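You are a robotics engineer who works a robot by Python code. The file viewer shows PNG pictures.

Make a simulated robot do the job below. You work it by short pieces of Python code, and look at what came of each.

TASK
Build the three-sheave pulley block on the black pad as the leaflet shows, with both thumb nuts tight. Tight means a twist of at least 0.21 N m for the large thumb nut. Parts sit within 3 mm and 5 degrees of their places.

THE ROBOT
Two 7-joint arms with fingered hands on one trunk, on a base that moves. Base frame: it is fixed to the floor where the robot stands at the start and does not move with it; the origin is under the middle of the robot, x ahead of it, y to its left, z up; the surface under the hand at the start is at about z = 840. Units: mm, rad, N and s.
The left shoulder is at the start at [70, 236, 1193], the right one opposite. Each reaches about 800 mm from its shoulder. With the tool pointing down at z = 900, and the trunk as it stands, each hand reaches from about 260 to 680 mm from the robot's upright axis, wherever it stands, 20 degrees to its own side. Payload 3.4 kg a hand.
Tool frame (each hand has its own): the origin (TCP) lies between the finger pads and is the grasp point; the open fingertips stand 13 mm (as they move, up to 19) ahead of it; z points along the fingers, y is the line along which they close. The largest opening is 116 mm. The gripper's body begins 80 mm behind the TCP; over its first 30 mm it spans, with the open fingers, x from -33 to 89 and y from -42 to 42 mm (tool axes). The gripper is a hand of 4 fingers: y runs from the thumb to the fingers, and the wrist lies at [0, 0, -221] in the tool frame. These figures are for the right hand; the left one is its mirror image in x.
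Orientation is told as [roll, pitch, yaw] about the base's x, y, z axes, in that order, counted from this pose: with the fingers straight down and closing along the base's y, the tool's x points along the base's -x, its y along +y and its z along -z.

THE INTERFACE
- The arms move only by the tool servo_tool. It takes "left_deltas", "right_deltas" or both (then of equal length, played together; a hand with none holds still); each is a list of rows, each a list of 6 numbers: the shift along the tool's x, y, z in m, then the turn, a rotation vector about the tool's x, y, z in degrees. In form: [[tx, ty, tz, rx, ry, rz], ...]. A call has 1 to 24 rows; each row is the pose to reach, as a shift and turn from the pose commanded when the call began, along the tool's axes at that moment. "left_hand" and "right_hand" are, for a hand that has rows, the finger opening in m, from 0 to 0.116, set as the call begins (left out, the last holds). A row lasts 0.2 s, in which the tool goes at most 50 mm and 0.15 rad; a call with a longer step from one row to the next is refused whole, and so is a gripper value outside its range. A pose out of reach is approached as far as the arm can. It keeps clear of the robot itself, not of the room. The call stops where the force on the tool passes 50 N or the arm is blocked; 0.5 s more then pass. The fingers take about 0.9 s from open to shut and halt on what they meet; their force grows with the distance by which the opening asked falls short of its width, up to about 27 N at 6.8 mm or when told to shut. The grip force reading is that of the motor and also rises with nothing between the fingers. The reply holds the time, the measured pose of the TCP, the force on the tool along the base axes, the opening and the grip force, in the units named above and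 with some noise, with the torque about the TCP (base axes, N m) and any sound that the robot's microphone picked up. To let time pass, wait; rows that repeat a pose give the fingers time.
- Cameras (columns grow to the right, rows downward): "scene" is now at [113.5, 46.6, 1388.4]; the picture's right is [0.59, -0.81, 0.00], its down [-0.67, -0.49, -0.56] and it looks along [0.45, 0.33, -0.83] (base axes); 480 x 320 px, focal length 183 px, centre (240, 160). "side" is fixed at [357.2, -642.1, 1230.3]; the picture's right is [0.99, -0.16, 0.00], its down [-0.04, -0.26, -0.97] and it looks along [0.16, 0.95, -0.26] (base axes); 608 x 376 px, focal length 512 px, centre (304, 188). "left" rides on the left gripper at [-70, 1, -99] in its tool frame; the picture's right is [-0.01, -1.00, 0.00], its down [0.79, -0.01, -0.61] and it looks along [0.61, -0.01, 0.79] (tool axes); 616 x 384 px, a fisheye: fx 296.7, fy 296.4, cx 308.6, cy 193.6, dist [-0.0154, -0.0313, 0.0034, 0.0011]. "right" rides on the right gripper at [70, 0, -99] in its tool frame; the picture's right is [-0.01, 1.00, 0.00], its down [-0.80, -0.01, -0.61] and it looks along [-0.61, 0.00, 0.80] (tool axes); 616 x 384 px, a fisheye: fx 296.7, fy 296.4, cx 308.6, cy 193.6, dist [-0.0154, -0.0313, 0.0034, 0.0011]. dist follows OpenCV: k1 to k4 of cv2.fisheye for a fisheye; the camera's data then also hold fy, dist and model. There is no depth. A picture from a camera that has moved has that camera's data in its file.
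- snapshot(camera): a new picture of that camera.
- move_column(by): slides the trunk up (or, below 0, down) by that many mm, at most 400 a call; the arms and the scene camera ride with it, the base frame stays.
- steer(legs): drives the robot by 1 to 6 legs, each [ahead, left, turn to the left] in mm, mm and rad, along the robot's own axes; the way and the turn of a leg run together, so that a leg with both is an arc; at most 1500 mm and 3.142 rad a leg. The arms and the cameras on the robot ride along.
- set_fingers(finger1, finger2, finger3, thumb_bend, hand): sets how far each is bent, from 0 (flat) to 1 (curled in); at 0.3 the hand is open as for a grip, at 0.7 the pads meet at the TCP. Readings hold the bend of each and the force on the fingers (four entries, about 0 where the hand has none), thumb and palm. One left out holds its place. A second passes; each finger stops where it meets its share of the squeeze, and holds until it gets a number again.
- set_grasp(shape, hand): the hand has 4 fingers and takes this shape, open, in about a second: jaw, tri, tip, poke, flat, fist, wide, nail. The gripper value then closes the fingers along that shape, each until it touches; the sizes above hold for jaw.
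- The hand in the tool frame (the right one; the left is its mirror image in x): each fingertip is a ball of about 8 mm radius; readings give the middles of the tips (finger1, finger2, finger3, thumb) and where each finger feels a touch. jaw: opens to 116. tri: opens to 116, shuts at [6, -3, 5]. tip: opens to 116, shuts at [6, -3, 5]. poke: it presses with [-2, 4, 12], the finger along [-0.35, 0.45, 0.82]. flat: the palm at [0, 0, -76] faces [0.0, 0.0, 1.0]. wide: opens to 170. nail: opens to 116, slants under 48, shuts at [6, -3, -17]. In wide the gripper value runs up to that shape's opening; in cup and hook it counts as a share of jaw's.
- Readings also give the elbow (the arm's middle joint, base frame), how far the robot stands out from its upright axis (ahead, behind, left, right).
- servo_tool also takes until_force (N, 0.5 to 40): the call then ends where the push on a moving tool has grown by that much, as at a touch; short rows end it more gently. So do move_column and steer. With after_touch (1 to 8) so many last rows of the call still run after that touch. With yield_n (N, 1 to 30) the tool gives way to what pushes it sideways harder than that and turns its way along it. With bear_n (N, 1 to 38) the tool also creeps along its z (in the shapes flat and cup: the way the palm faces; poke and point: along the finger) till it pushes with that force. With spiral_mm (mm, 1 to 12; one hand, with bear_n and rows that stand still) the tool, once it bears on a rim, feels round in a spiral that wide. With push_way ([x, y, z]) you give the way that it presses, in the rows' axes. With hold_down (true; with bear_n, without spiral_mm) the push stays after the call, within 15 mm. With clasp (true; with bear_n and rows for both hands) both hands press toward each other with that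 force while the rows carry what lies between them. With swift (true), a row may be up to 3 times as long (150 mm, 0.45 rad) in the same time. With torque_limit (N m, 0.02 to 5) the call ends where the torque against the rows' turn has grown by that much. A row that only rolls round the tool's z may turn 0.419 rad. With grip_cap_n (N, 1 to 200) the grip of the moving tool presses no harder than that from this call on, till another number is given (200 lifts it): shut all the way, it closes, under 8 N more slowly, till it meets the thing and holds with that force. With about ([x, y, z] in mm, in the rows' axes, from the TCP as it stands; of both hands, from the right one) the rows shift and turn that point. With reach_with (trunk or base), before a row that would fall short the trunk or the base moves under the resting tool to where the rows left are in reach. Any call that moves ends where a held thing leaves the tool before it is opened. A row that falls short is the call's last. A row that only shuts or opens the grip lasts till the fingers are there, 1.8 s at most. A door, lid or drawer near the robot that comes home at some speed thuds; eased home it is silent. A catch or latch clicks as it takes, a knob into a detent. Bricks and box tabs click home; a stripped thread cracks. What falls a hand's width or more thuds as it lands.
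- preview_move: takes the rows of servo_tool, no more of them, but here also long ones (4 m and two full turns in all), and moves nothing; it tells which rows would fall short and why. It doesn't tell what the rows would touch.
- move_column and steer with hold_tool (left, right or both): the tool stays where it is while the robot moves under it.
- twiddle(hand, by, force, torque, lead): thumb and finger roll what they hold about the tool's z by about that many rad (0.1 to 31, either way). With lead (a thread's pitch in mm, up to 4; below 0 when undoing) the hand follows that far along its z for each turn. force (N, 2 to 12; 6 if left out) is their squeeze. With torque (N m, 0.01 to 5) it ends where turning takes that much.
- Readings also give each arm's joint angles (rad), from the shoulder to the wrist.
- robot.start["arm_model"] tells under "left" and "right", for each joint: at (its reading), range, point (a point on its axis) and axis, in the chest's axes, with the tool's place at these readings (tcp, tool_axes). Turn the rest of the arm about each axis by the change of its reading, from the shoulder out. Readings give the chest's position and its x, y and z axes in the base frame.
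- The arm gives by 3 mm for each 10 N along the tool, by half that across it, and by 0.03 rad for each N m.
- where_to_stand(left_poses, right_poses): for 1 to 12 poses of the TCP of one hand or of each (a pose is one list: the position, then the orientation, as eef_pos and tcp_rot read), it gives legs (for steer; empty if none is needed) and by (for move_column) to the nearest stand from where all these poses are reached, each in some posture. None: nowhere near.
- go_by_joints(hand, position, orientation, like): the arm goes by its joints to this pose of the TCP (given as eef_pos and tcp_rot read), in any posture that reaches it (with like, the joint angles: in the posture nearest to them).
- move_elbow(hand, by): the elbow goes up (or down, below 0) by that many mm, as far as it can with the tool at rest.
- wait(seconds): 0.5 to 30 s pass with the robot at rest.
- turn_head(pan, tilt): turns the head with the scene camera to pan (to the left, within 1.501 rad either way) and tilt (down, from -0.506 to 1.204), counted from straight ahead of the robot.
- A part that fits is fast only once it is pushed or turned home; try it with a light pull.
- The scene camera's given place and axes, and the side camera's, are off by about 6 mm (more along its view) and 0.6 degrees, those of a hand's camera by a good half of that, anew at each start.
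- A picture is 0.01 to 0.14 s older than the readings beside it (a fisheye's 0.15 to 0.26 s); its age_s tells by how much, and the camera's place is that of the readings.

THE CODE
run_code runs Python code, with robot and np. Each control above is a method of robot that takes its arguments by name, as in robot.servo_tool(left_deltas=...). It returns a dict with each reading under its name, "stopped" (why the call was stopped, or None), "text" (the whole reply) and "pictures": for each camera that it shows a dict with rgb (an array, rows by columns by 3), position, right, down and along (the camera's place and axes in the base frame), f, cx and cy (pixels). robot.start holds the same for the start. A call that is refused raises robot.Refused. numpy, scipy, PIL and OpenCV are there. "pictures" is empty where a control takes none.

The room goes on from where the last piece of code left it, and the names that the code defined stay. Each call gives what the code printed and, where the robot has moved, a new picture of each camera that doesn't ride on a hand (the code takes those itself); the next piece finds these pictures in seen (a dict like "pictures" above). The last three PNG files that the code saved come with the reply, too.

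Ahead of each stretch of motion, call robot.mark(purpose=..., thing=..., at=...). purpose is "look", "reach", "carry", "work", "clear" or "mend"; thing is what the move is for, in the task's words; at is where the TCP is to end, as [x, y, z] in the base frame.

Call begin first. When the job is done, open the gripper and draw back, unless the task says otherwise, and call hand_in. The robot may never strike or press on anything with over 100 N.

Request:
begin()

```text
The code runs in /workdir/runs/start0.
clock: 0.0
left_eef_pos: [403.2, 427.8, 1144.9]
left_tcp_rot: [0.0, 0.0, -0.001]
left_ft_force: [0.3, -0.4, 0.7]
left_ft_torque: [0.01, -0.01, 0.02]
left_width: 116.0
left_grip_force: 0.0
left_shape: jaw
left_bend: [0.3, 0.3, 0.3, 0.3]
left_finger forces: [0.1, 0.1, 0.1, 0.0, 0.0, 0.0]
left_fingertips: [[-19.6, 66.0, 4.8], [19.5, 66.0, 3.9], [19.9, -66.3, 5.0], [-18.9, -65.9, 5.3]]
left_joint angles: [-0.009, 2.117, 0.161, 1.728, -1.011, 1.614, -1.353]
left_elbow: [100.9, 469.6, 1338.0]
right_eef_pos: [436.3, 51.1, 1232.6]
right_tcp_rot: [-0.001, 0.0, -0.001]
right_ft_force: [0.0, 0.9, 0.0]
right_ft_torque: [0.01, -0.02, -0.01]
right_width: 115.8
right_grip_force: 0.1
right_shape: jaw
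right_bend: [0.3, 0.3, 0.3, 0.3]
right_finger forces: [0.0, 0.0, 0.0, 0.1, 0.0, 0.0]
right_fingertips: [[18.4, 65.8, 4.9], [-18.8, 66.4, 5.7], [-18.7, -65.1, 5.1], [19.2, -66.5, 5.1]]
right_joint angles: [2.018, -0.049, -1.279, 1.031, 1.845, -2.011, -0.361]
right_elbow: [315.8, -195.5, 1316.5]
trunk travel left (down, up): [-700.0, 240.0]
robot x, y, heading: [0.9, 1.1, -0.001]
stands out: [499.0, 263.0, 540.0, 291.0]
chest position: [2.9, 1.7, 1192.4]
chest axes: [[1.0, 0.0, -0.0024], [0.0, 1.0, -0.0017], [0.0024, 0.0017, 1.0]]
head pan, tilt: [0.634, 0.972]
at 0 s; pictures: scene, side
```

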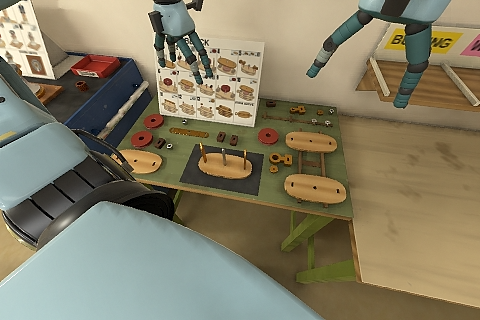

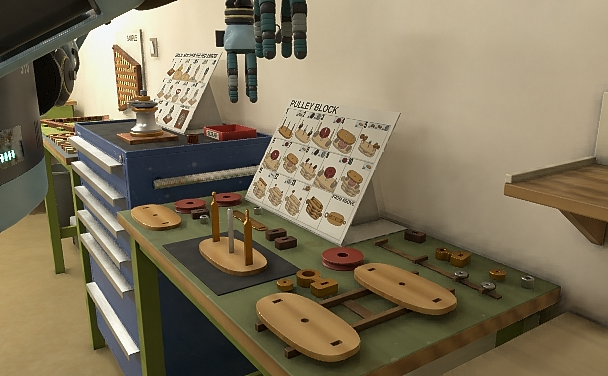

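```python
from PIL import Image
import cv2, json
print(robot.start.keys())
print(robot.start['arm_model'])
def save(p,name,scale=1,crop=None):
    im=Image.fromarray(np.asarray(p['rgb']).astype(np.uint8))
    if crop: im=im.crop(crop)
    if scale!=1: im=im.resize((int(im.width*scale),int(im.height*scale)),Image.LANCZOS)
    im.save(name)
P={}
for c in ['left','right','scene','side']:
    r=robot.snapshot(camera=c)
    P[c]=r['pictures'][c]
    print(c,{k:v for k,v in P[c].items() if k!='rgb'})
save(P['left'],'l.png',2); save(P['right'],'r.png',2); save(P['scene'],'s.png',3)
```

```text
dict_keys(['stopped', 'text', 'clock', 'left_eef_pos', 'left_tcp_rot', 'left_ft_force', 'left_ft_torque', 'left_width', 'left_grip_force', 'left_shape', 'left_bend', 'left_finger forces', 'left_fingertips', 'left_joint angles', 'left_elbow', 'right_eef_pos', 'right_tcp_rot', 'right_ft_force', 'right_ft_torque', 'right_width', 'right_grip_force', 'right_shape', 'right_bend', 'right_finger forces', 'right_fingertips', 'right_joint angles', 'right_elbow', 'trunk travel left (down, up)', 'robot x, y, heading', 'stands out', 'chest position', 'chest axes', 'head pan, tilt', 'pictures', 'arm_model'])
{'left': {'at': [-0.00925, 2.11656, 0.16022, 1.72805, -1.01002, 1.61373, -1.35298], 'range': [[-1.15192, 2.96706], [-0.40143, 2.56563], [-2.56563, 2.56563], [0.03491, 2.51327], [-2.86234, 2.86234], [-2.00713, 2.00713], [-3.00197, 3.00197]], 'point': [[67.1, 167.1, 0.5], [67.1, 234.0, 0.7], [67.4, 304.1, 43.4], [96.5, 465.2, 146.7], [195.7, 468.0, 166.5], [397.0, 423.5, 176.1], [397.2, 423.7, 121.1]], 'axis': [[0.0, -1.0, -0.0017], [1.0, 0.0, -0.0069], [-0.0036, -0.8538, -0.5205], [0.1537, 0.5139, -0.844], [-0.9754, 0.2157, -0.0462], [0.2158, 0.9764, 0.0036], [-0.0041, -0.0028, 1.0]], 'slides': [False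, False, False, False, False, False, False], 'tcp': [397.9, 424.1, -45.3], 'tool_axes': [[-1.0, -0.0004, -0.0041], [-0.0004, 1.0, 0.0028], [0.0041, 0.0028, -1.0]]}, 'right': {'at': [2.0176, -0.04939, -1.27863, 1.03132, 1.84429, -2.01044, -0.36146], 'range': [[-1.15192, 2.96706], [-0.40143, 2.56563], [-2.56563, 2.56563], [0.03491, 2.51327], [-2.86234, 2.86234], [-2.00713, 2.00713], [-3.00197, 3.00197]], 'point': [[67.1, -171.3, 0.0], [67.1, -238.2, -0.2], [141.0, -234.2, 35.4], [308.4, -197.4, 125.4], [363.9, -128.2, 174.2], [429.6, 46.2, 262.8], [429.9, 46.3, 207.8]], 'axis': [[0.0, -1.0, -0.0017], [0.4343, 0.0016, -0.9008], [0.8997, 0.0487, 0.4338], [-0.403, -0.2893, 0.8683], [0.3183, 0.8452, 0.4293], [0.935, -0.3546, 0.0049], [0.006, 0.0021, -1.0]], 'slides': [False, False, False, False, False, False, False], 'tcp': [430.9, 46.7, 41.4], 'tool_axes': [[-1.0, 0.0009, -0.006], [0.0009, 1.0, 0.0021], [0.006, 0.0021, -1.0]]}}
left {'position': array([ 475. ,  429.2, 1242.2]), 'right': array([ 0.0092, -1.    ,  0.0012]), 'down': array([-0.7939, -0.0066,  0.608 ]), 'along': array([-0.608 , -0.0066, -0.7938]), 'f': 296.7, 'cx': 308.6, 'cy': 193.6, 'fy': 296.4, 'dist': array([-0.0154, -0.0313,  0.0034,  0.0011]), 'model': 'fisheye', 'age_s': 0.193}
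right {'position': array([ 365.4,   52.4, 1331. ]), 'right': array([ 0.0098,  0.9999, -0.0013]), 'down': array([ 0.7954, -0.0069,  0.6062]), 'along': array([ 0.6061, -0.007 , -0.7954]), 'f': 296.7, 'cx': 308.6, 'cy': 193.6, 'fy': 296.4, 'dist': array([-0.0154, -0.0313,  0.0034,  0.0011]), 'model': 'fisheye', 'age_s': 0.188}
scene {'position': array([ 113.5,   46.6, 1388.4]), 'right': array([ 0.592 , -0.8059,  0.    ]), 'down': array([-0.6673, -0.4901, -0.5608]), 'along': array([ 0.4519,  0.332 , -0.828 ]), 'f': 183.3, 'cx': 240.0, 'cy': 160.0, 'age_s': 0.034}
side {'position': array([ 357.2, -642.1, 1230.3]), 'right': array([ 0.9866, -0.1634,  0.    ]), 'down': array([-0.0424, -0.256 , -0.9657]), 'along': array([ 0.1578,  0.9528, -0.2595]), 'f': 512.5, 'cx': 304.0, 'cy': 188.0, 'age_s': 0.035}
at 0 s; pictures: l.png, r.png, s.png
```

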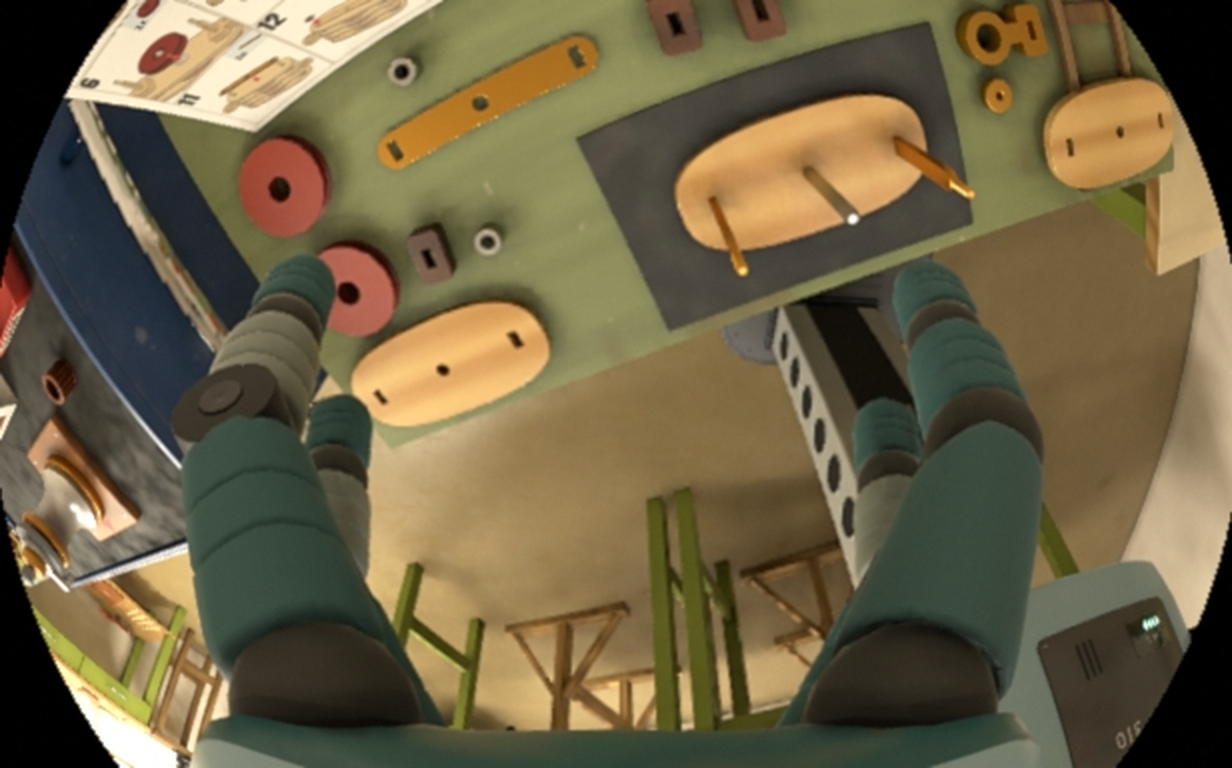

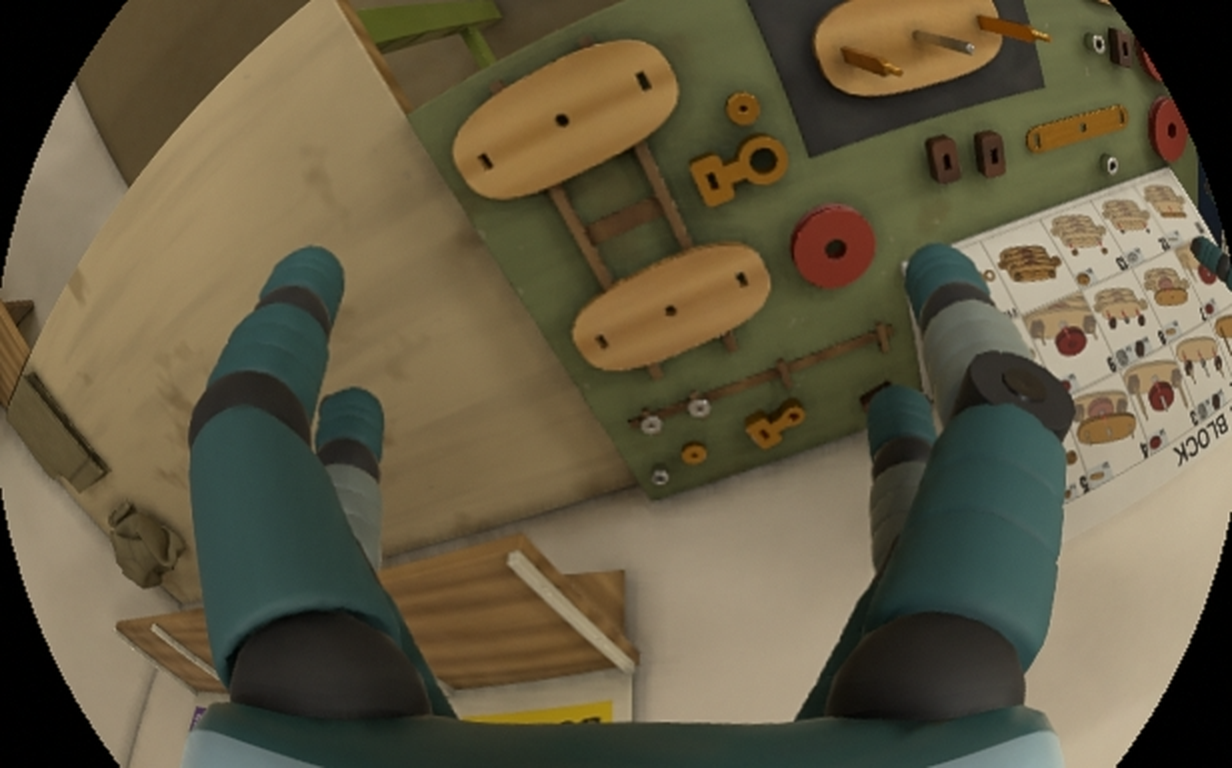

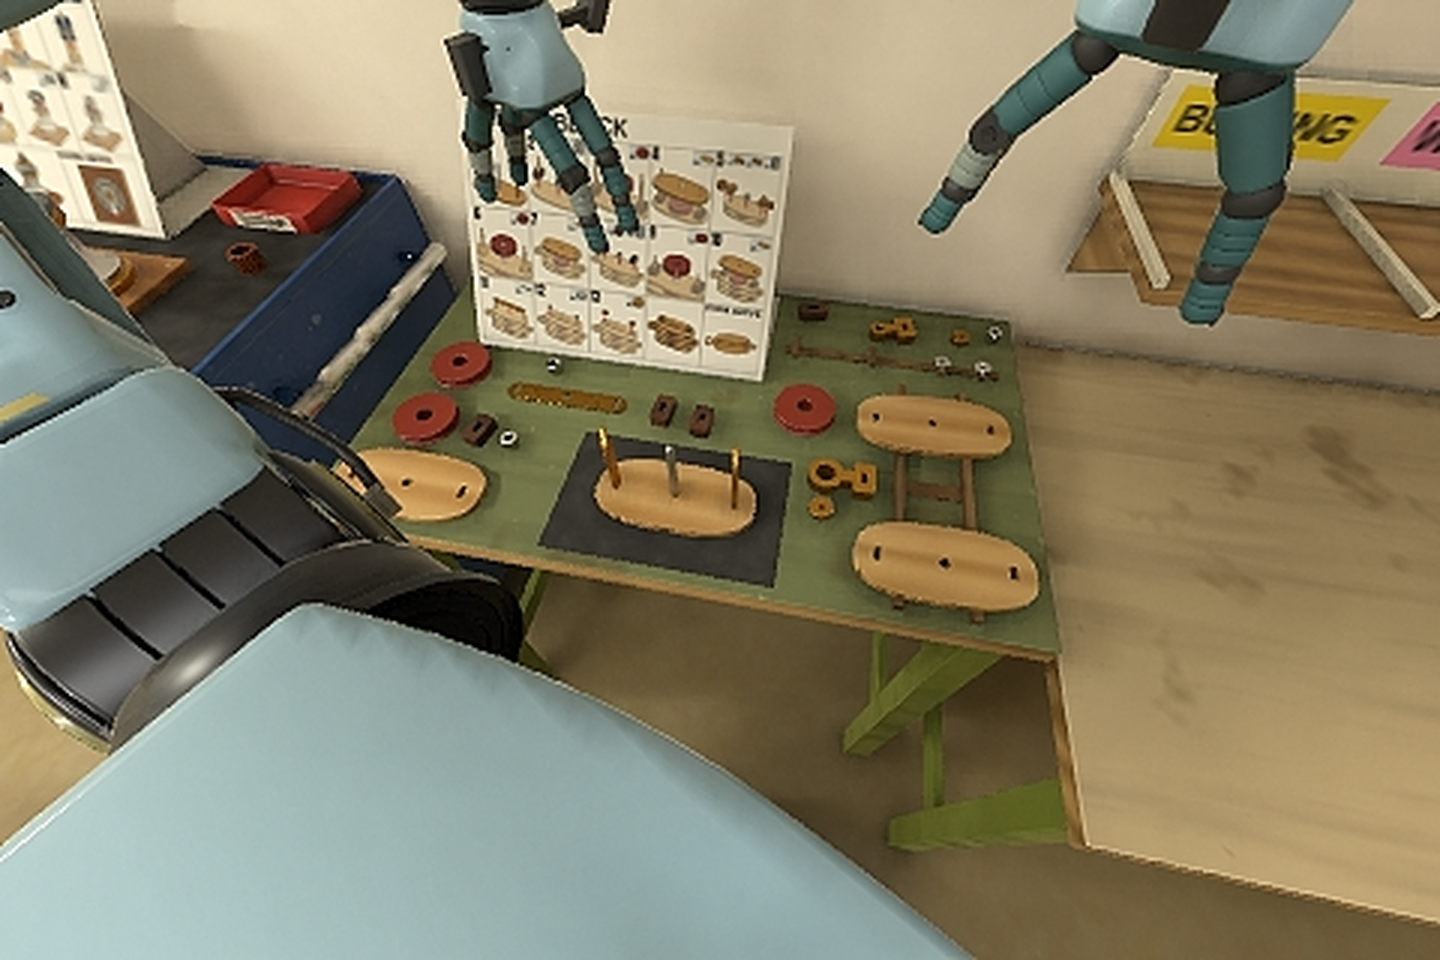

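```python
def snap(c,n=1):
    ps=[robot.snapshot(camera=c)['pictures'][c] for i in range(n)]
    p=dict(ps[-1]); 
    p['rgb']=np.mean([np.asarray(q['rgb'],float) for q in ps],0)
    return p
P0={c:snap(c,6) for c in ['left','right','scene','side']}
save(P0['side'],'a.png',7,(235,90,415,255))
save(P0['side'],'b.png',3,(110,170,580,376))
save(P0['right'],'c.png',7,(440,70,616,270))
```

```text
at 0 s; pictures: a.png, b.png, c.png
```

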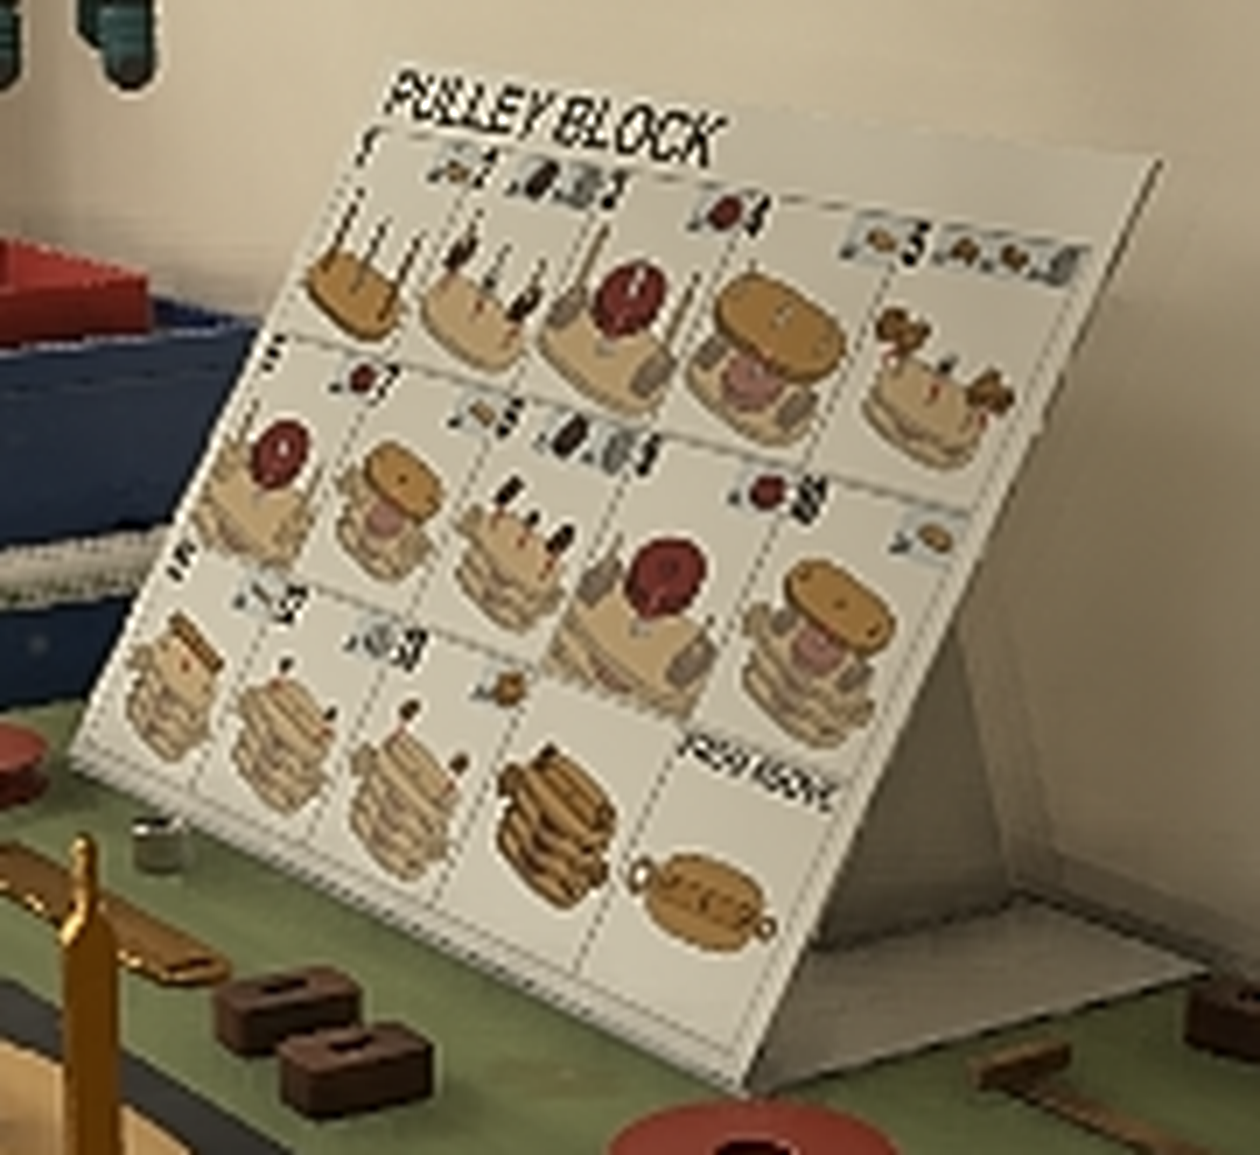

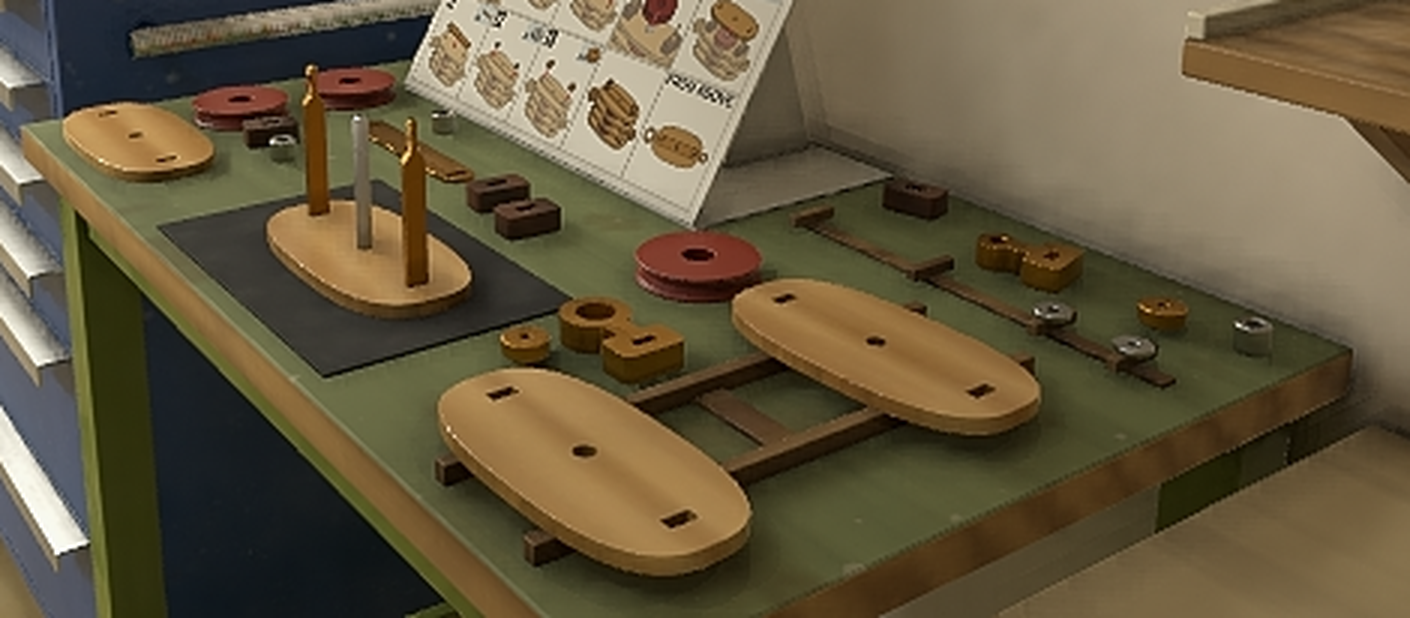

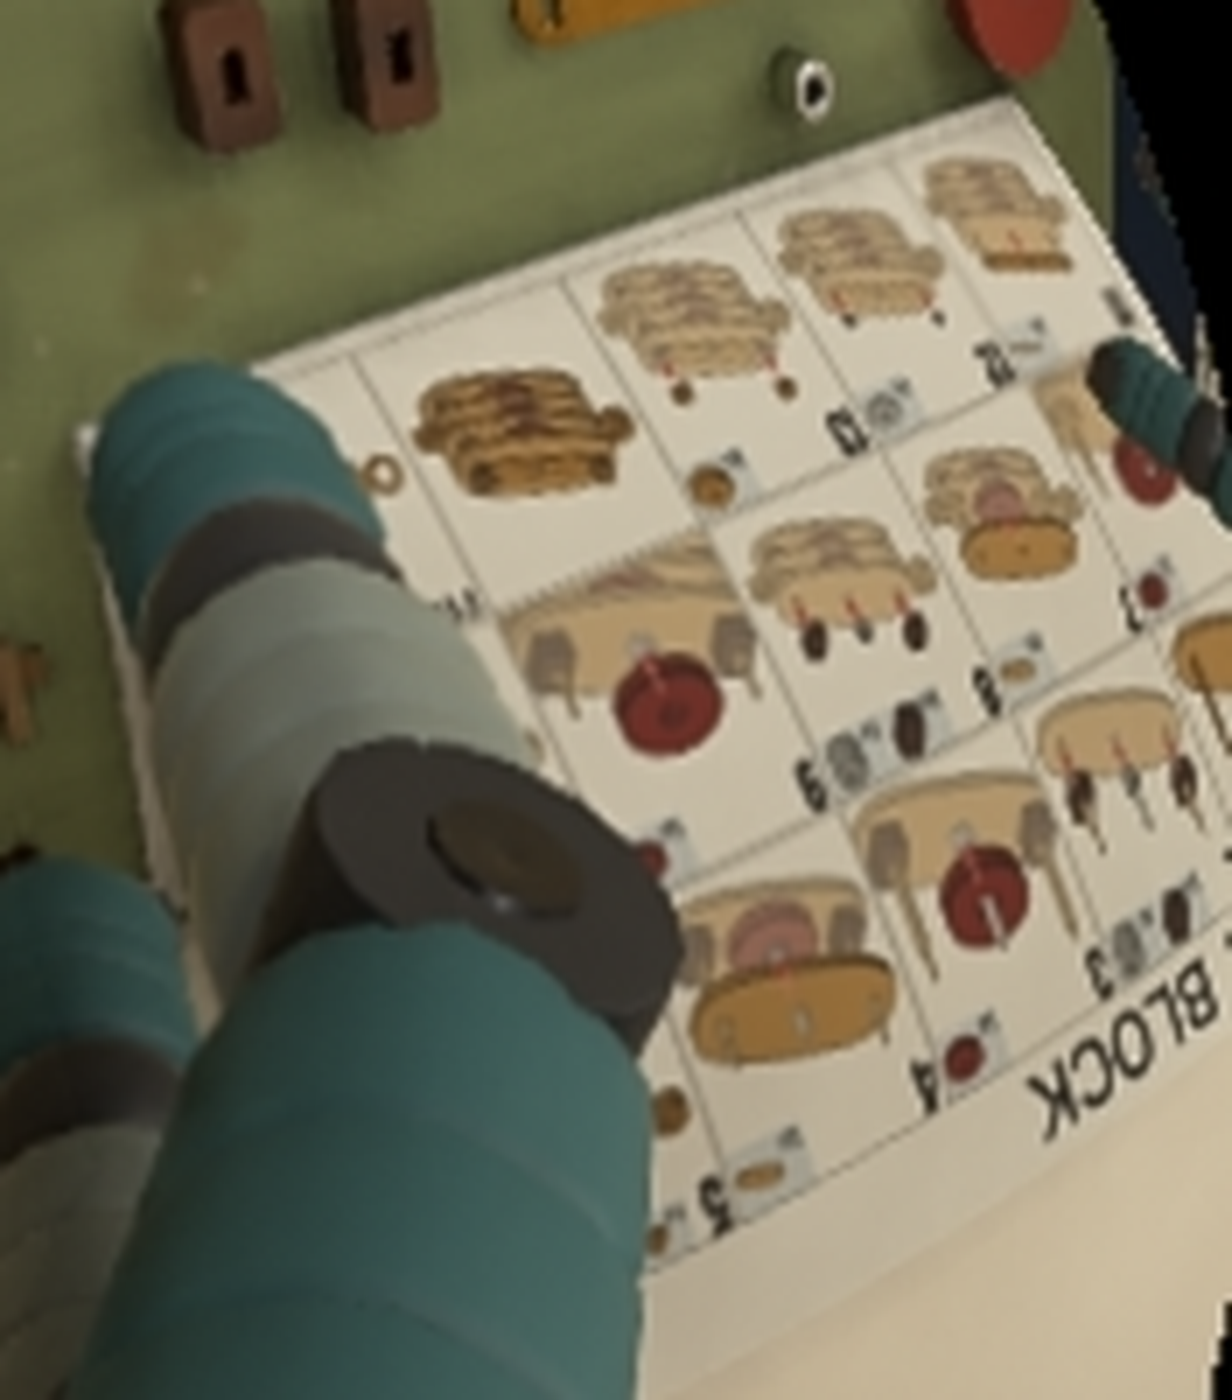

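```python
from scipy.spatial.transform import Rotation as Rot
from scipy.optimize import least_squares
from PIL import ImageDraw
def camR(p): 
    return np.array([p['right'],p['down'],p['along']],float)
def proj(p,X):
    X=np.asarray(X,float); c=(X-np.asarray(p['position']))@camR(p).T
    if p.get('model')=='fisheye':
        r=np.hypot(c[...,0],c[...,1]); th=np.arctan2(r,c[...,2]); k=p['dist']
        td=th*(1+k[0]*th**2+k[1]*th**4+k[2]*th**6+k[3]*th**8)
        s=td/np.maximum(r,1e-9)
        return np.stack([p['cx']+p['f']*c[...,0]*s,p['cy']+p['fy']*c[...,1]*s],-1)
    return np.stack([p['cx']+p['f']*c[...,0]/c[...,2],p['cy']+p['f']*c[...,1]/c[...,2]],-1)
def ray(p,uv):
    uv=np.asarray(uv,float)
    x=(uv[...,0]-p['cx'])/p['f']; y=(uv[...,1]-p['cy'])/p.get('fy',p['f'])
    if p.get('model')=='fisheye':
        td=np.hypot(x,y); th=td.copy(); k=p['dist']
        for i in range(20):
            th=td/(1+k[0]*th**2+k[1]*th**4+k[2]*th**6+k[3]*th**8)
        s=np.sin(th)/np.maximum(td,1e-9)
        c=np.stack([x*s,y*s,np.cos(th)],-1)
    else:
        c=np.stack([x,y,np.ones_like(x)],-1); c/=np.linalg.norm(c,axis=-1,keepdims=True)
    return c@np.linalg.inv(camR(p)).T
def onz(p,uv,z):
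    d=ray(p,uv); o=np.asarray(p['position']); t=(z-o[2])/d[...,2]
    return o+d*t[...,None]
def tri(*pu):
    A=np.zeros((3,3));b=np.zeros(3)
    for p,uv in pu:
        d=ray(p,uv);M=np.eye(3)-np.outer(d,d);A+=M;b+=M@np.asarray(p['position'])
    X=np.linalg.solve(A,b)
    return X,[np.round(proj(p,X)-np.asarray(uv),1) for p,uv in pu]
def samp(p,X,interp=cv2.INTER_CUBIC):
    uv=proj(p,X).astype(np.float32)
    return cv2.remap(np.asarray(p['rgb'],np.float32),uv[...,0]-OFF,uv[...,1]-OFF,interp)
OFF=0.5
def ortho(p,z,xr,yr,s=2,grid=50):
    xs=np.arange(xr[1],xr[0],-1/s); ys=np.arange(yr[1],yr[0],-1/s)
    X=np.stack(list(np.meshgrid(xs,ys,indexing='ij'))+[np.full((len(xs),len(ys)),z)],-1)
    im=Image.fromarray(np.clip(samp(p,X),0,255).astype(np.uint8)); d=ImageDraw.Draw(im)
    if grid:
        for x in range(int(np.ceil(xr[0]/grid))*grid,int(xr[1]),grid):
            d.line([(0,(xr[1]-x)*s),(im.width,(xr[1]-x)*s)],fill=(0,255,255),width=1); d.text((2,(xr[1]-x)*s),str(x),fill=(255,255,255))
        for y in range(int(np.ceil(yr[0]/grid))*grid,int(yr[1]),grid):
            d.line([((yr[1]-y)*s,0),((yr[1]-y)*s,im.height)],fill=(0,255,255),width=1); d.text(((yr[1]-y)*s+2,2),str(y),fill=(255,255,255))
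    return im
for c in ['left','right','scene']:
    ortho(P0[c],845,(200,800),(-200,650),1.6).save(c+'_o.png')
```

```text
at 0 s; pictures: left_o.png, right_o.png, scene_o.png
```

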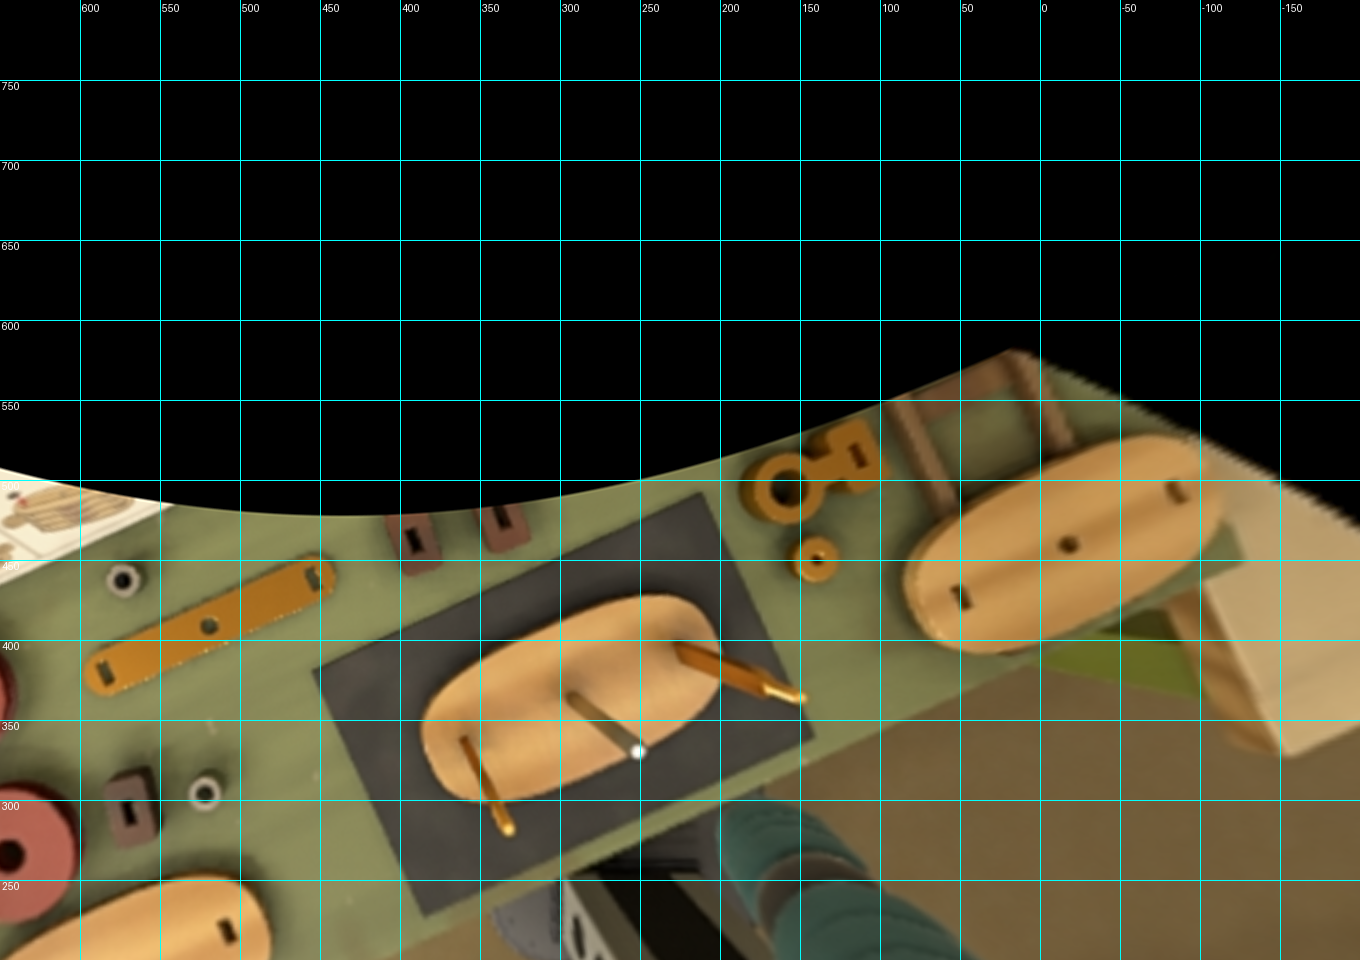

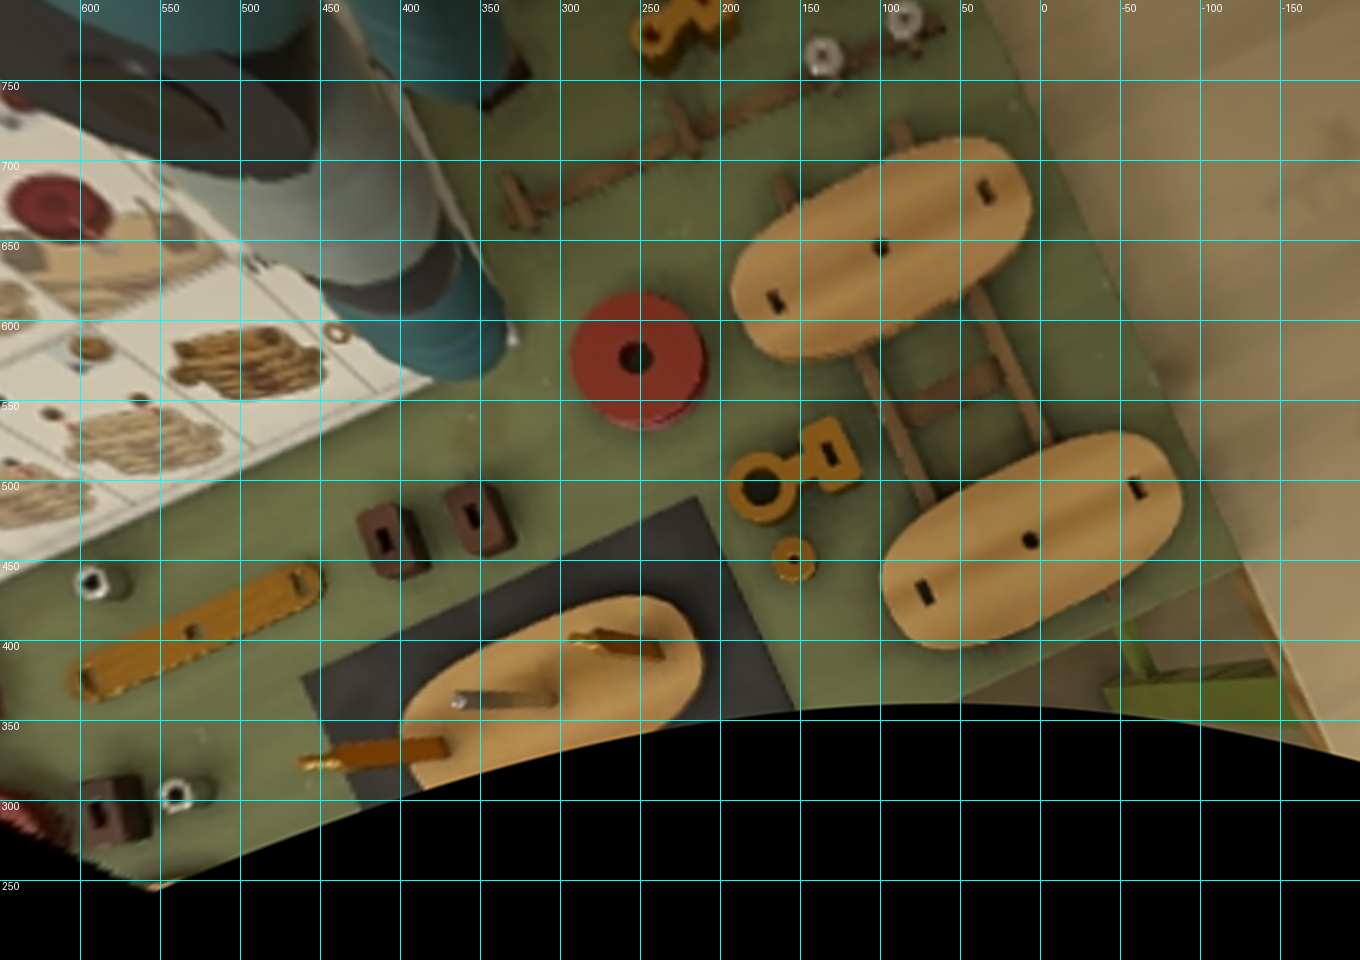

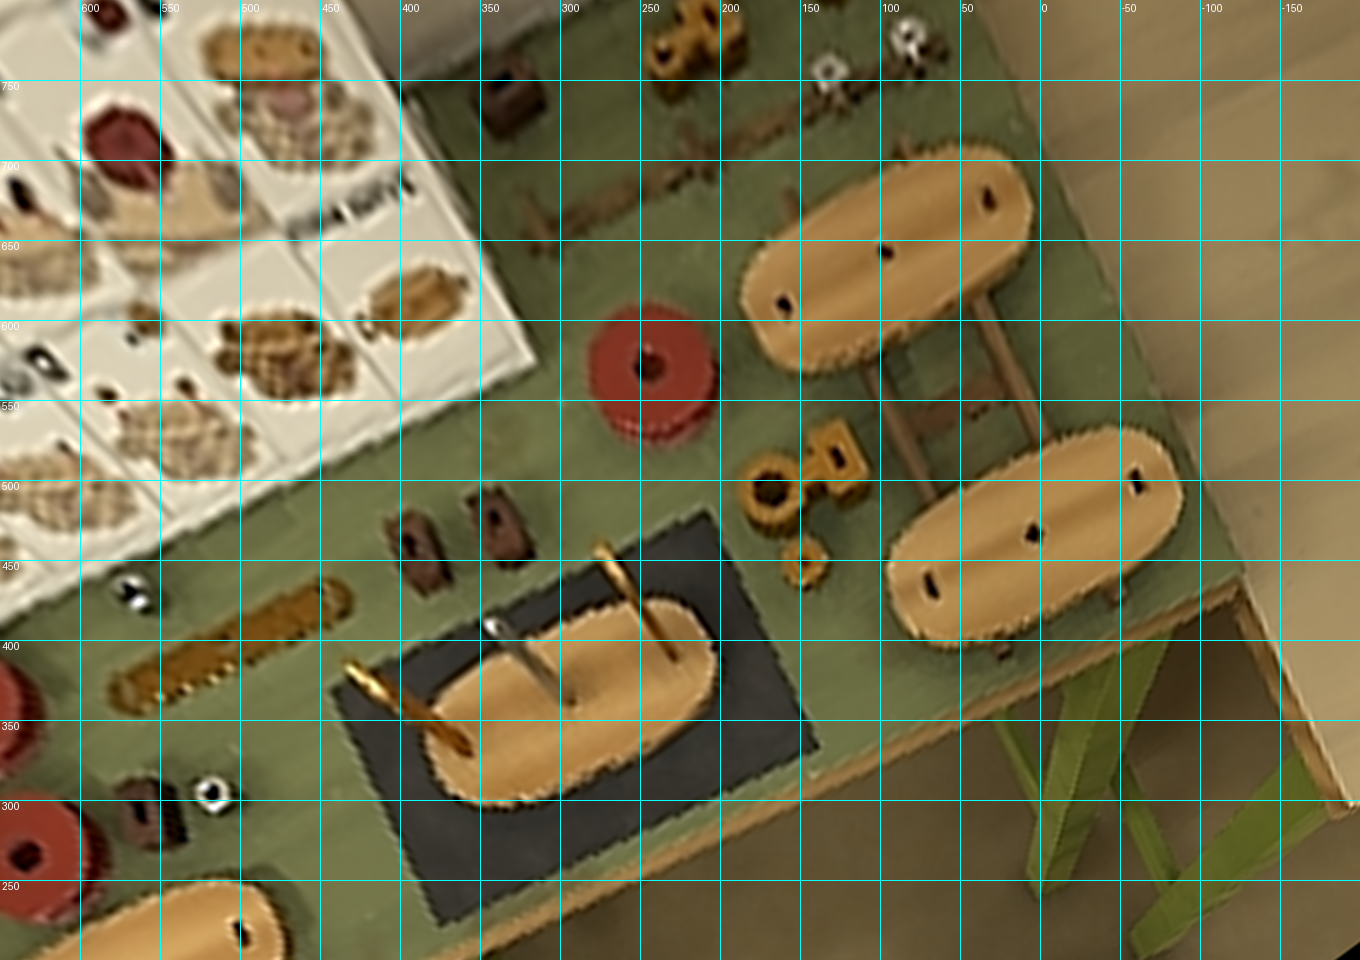

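```python
def zoom(p,box,s,name=None,step=10,gain=1.0):
    a=np.clip(np.asarray(p['rgb'],np.float32)*gain,0,255)[box[1]:box[3],box[0]:box[2]]
    a=cv2.resize(a,None,fx=s,fy=s,interpolation=cv2.INTER_CUBIC)
    im=Image.fromarray(np.clip(a,0,255).astype(np.uint8)); d=ImageDraw.Draw(im)
    if step:
        for u in range(int(np.ceil(box[0]/step))*step,box[2],step):
            d.line([((u-box[0])*s,0),((u-box[0])*s,8)],fill=(0,255,255)); d.text(((u-box[0])*s+2,8),str(u),fill=(0,255,255))
        for v in range(int(np.ceil(box[1]/step))*step,box[3],step):
            d.line([(0,(v-box[1])*s),(8,(v-box[1])*s)],fill=(0,255,255)); d.text((10,(v-box[1])*s-4),str(v),fill=(0,255,255))
    if name: im.save(name)
    return im
zoom(P0['side'],(190,180,290,290),10,'a.png',gain=1.3)
zoom(P0['side'],(390,215,570,310),8,'b.png',gain=1.5)
zoom(P0['right'],(300,150,460,260),8,'c.png',gain=1.5)
```

```text
at 0 s; pictures: a.png, b.png, c.png
```

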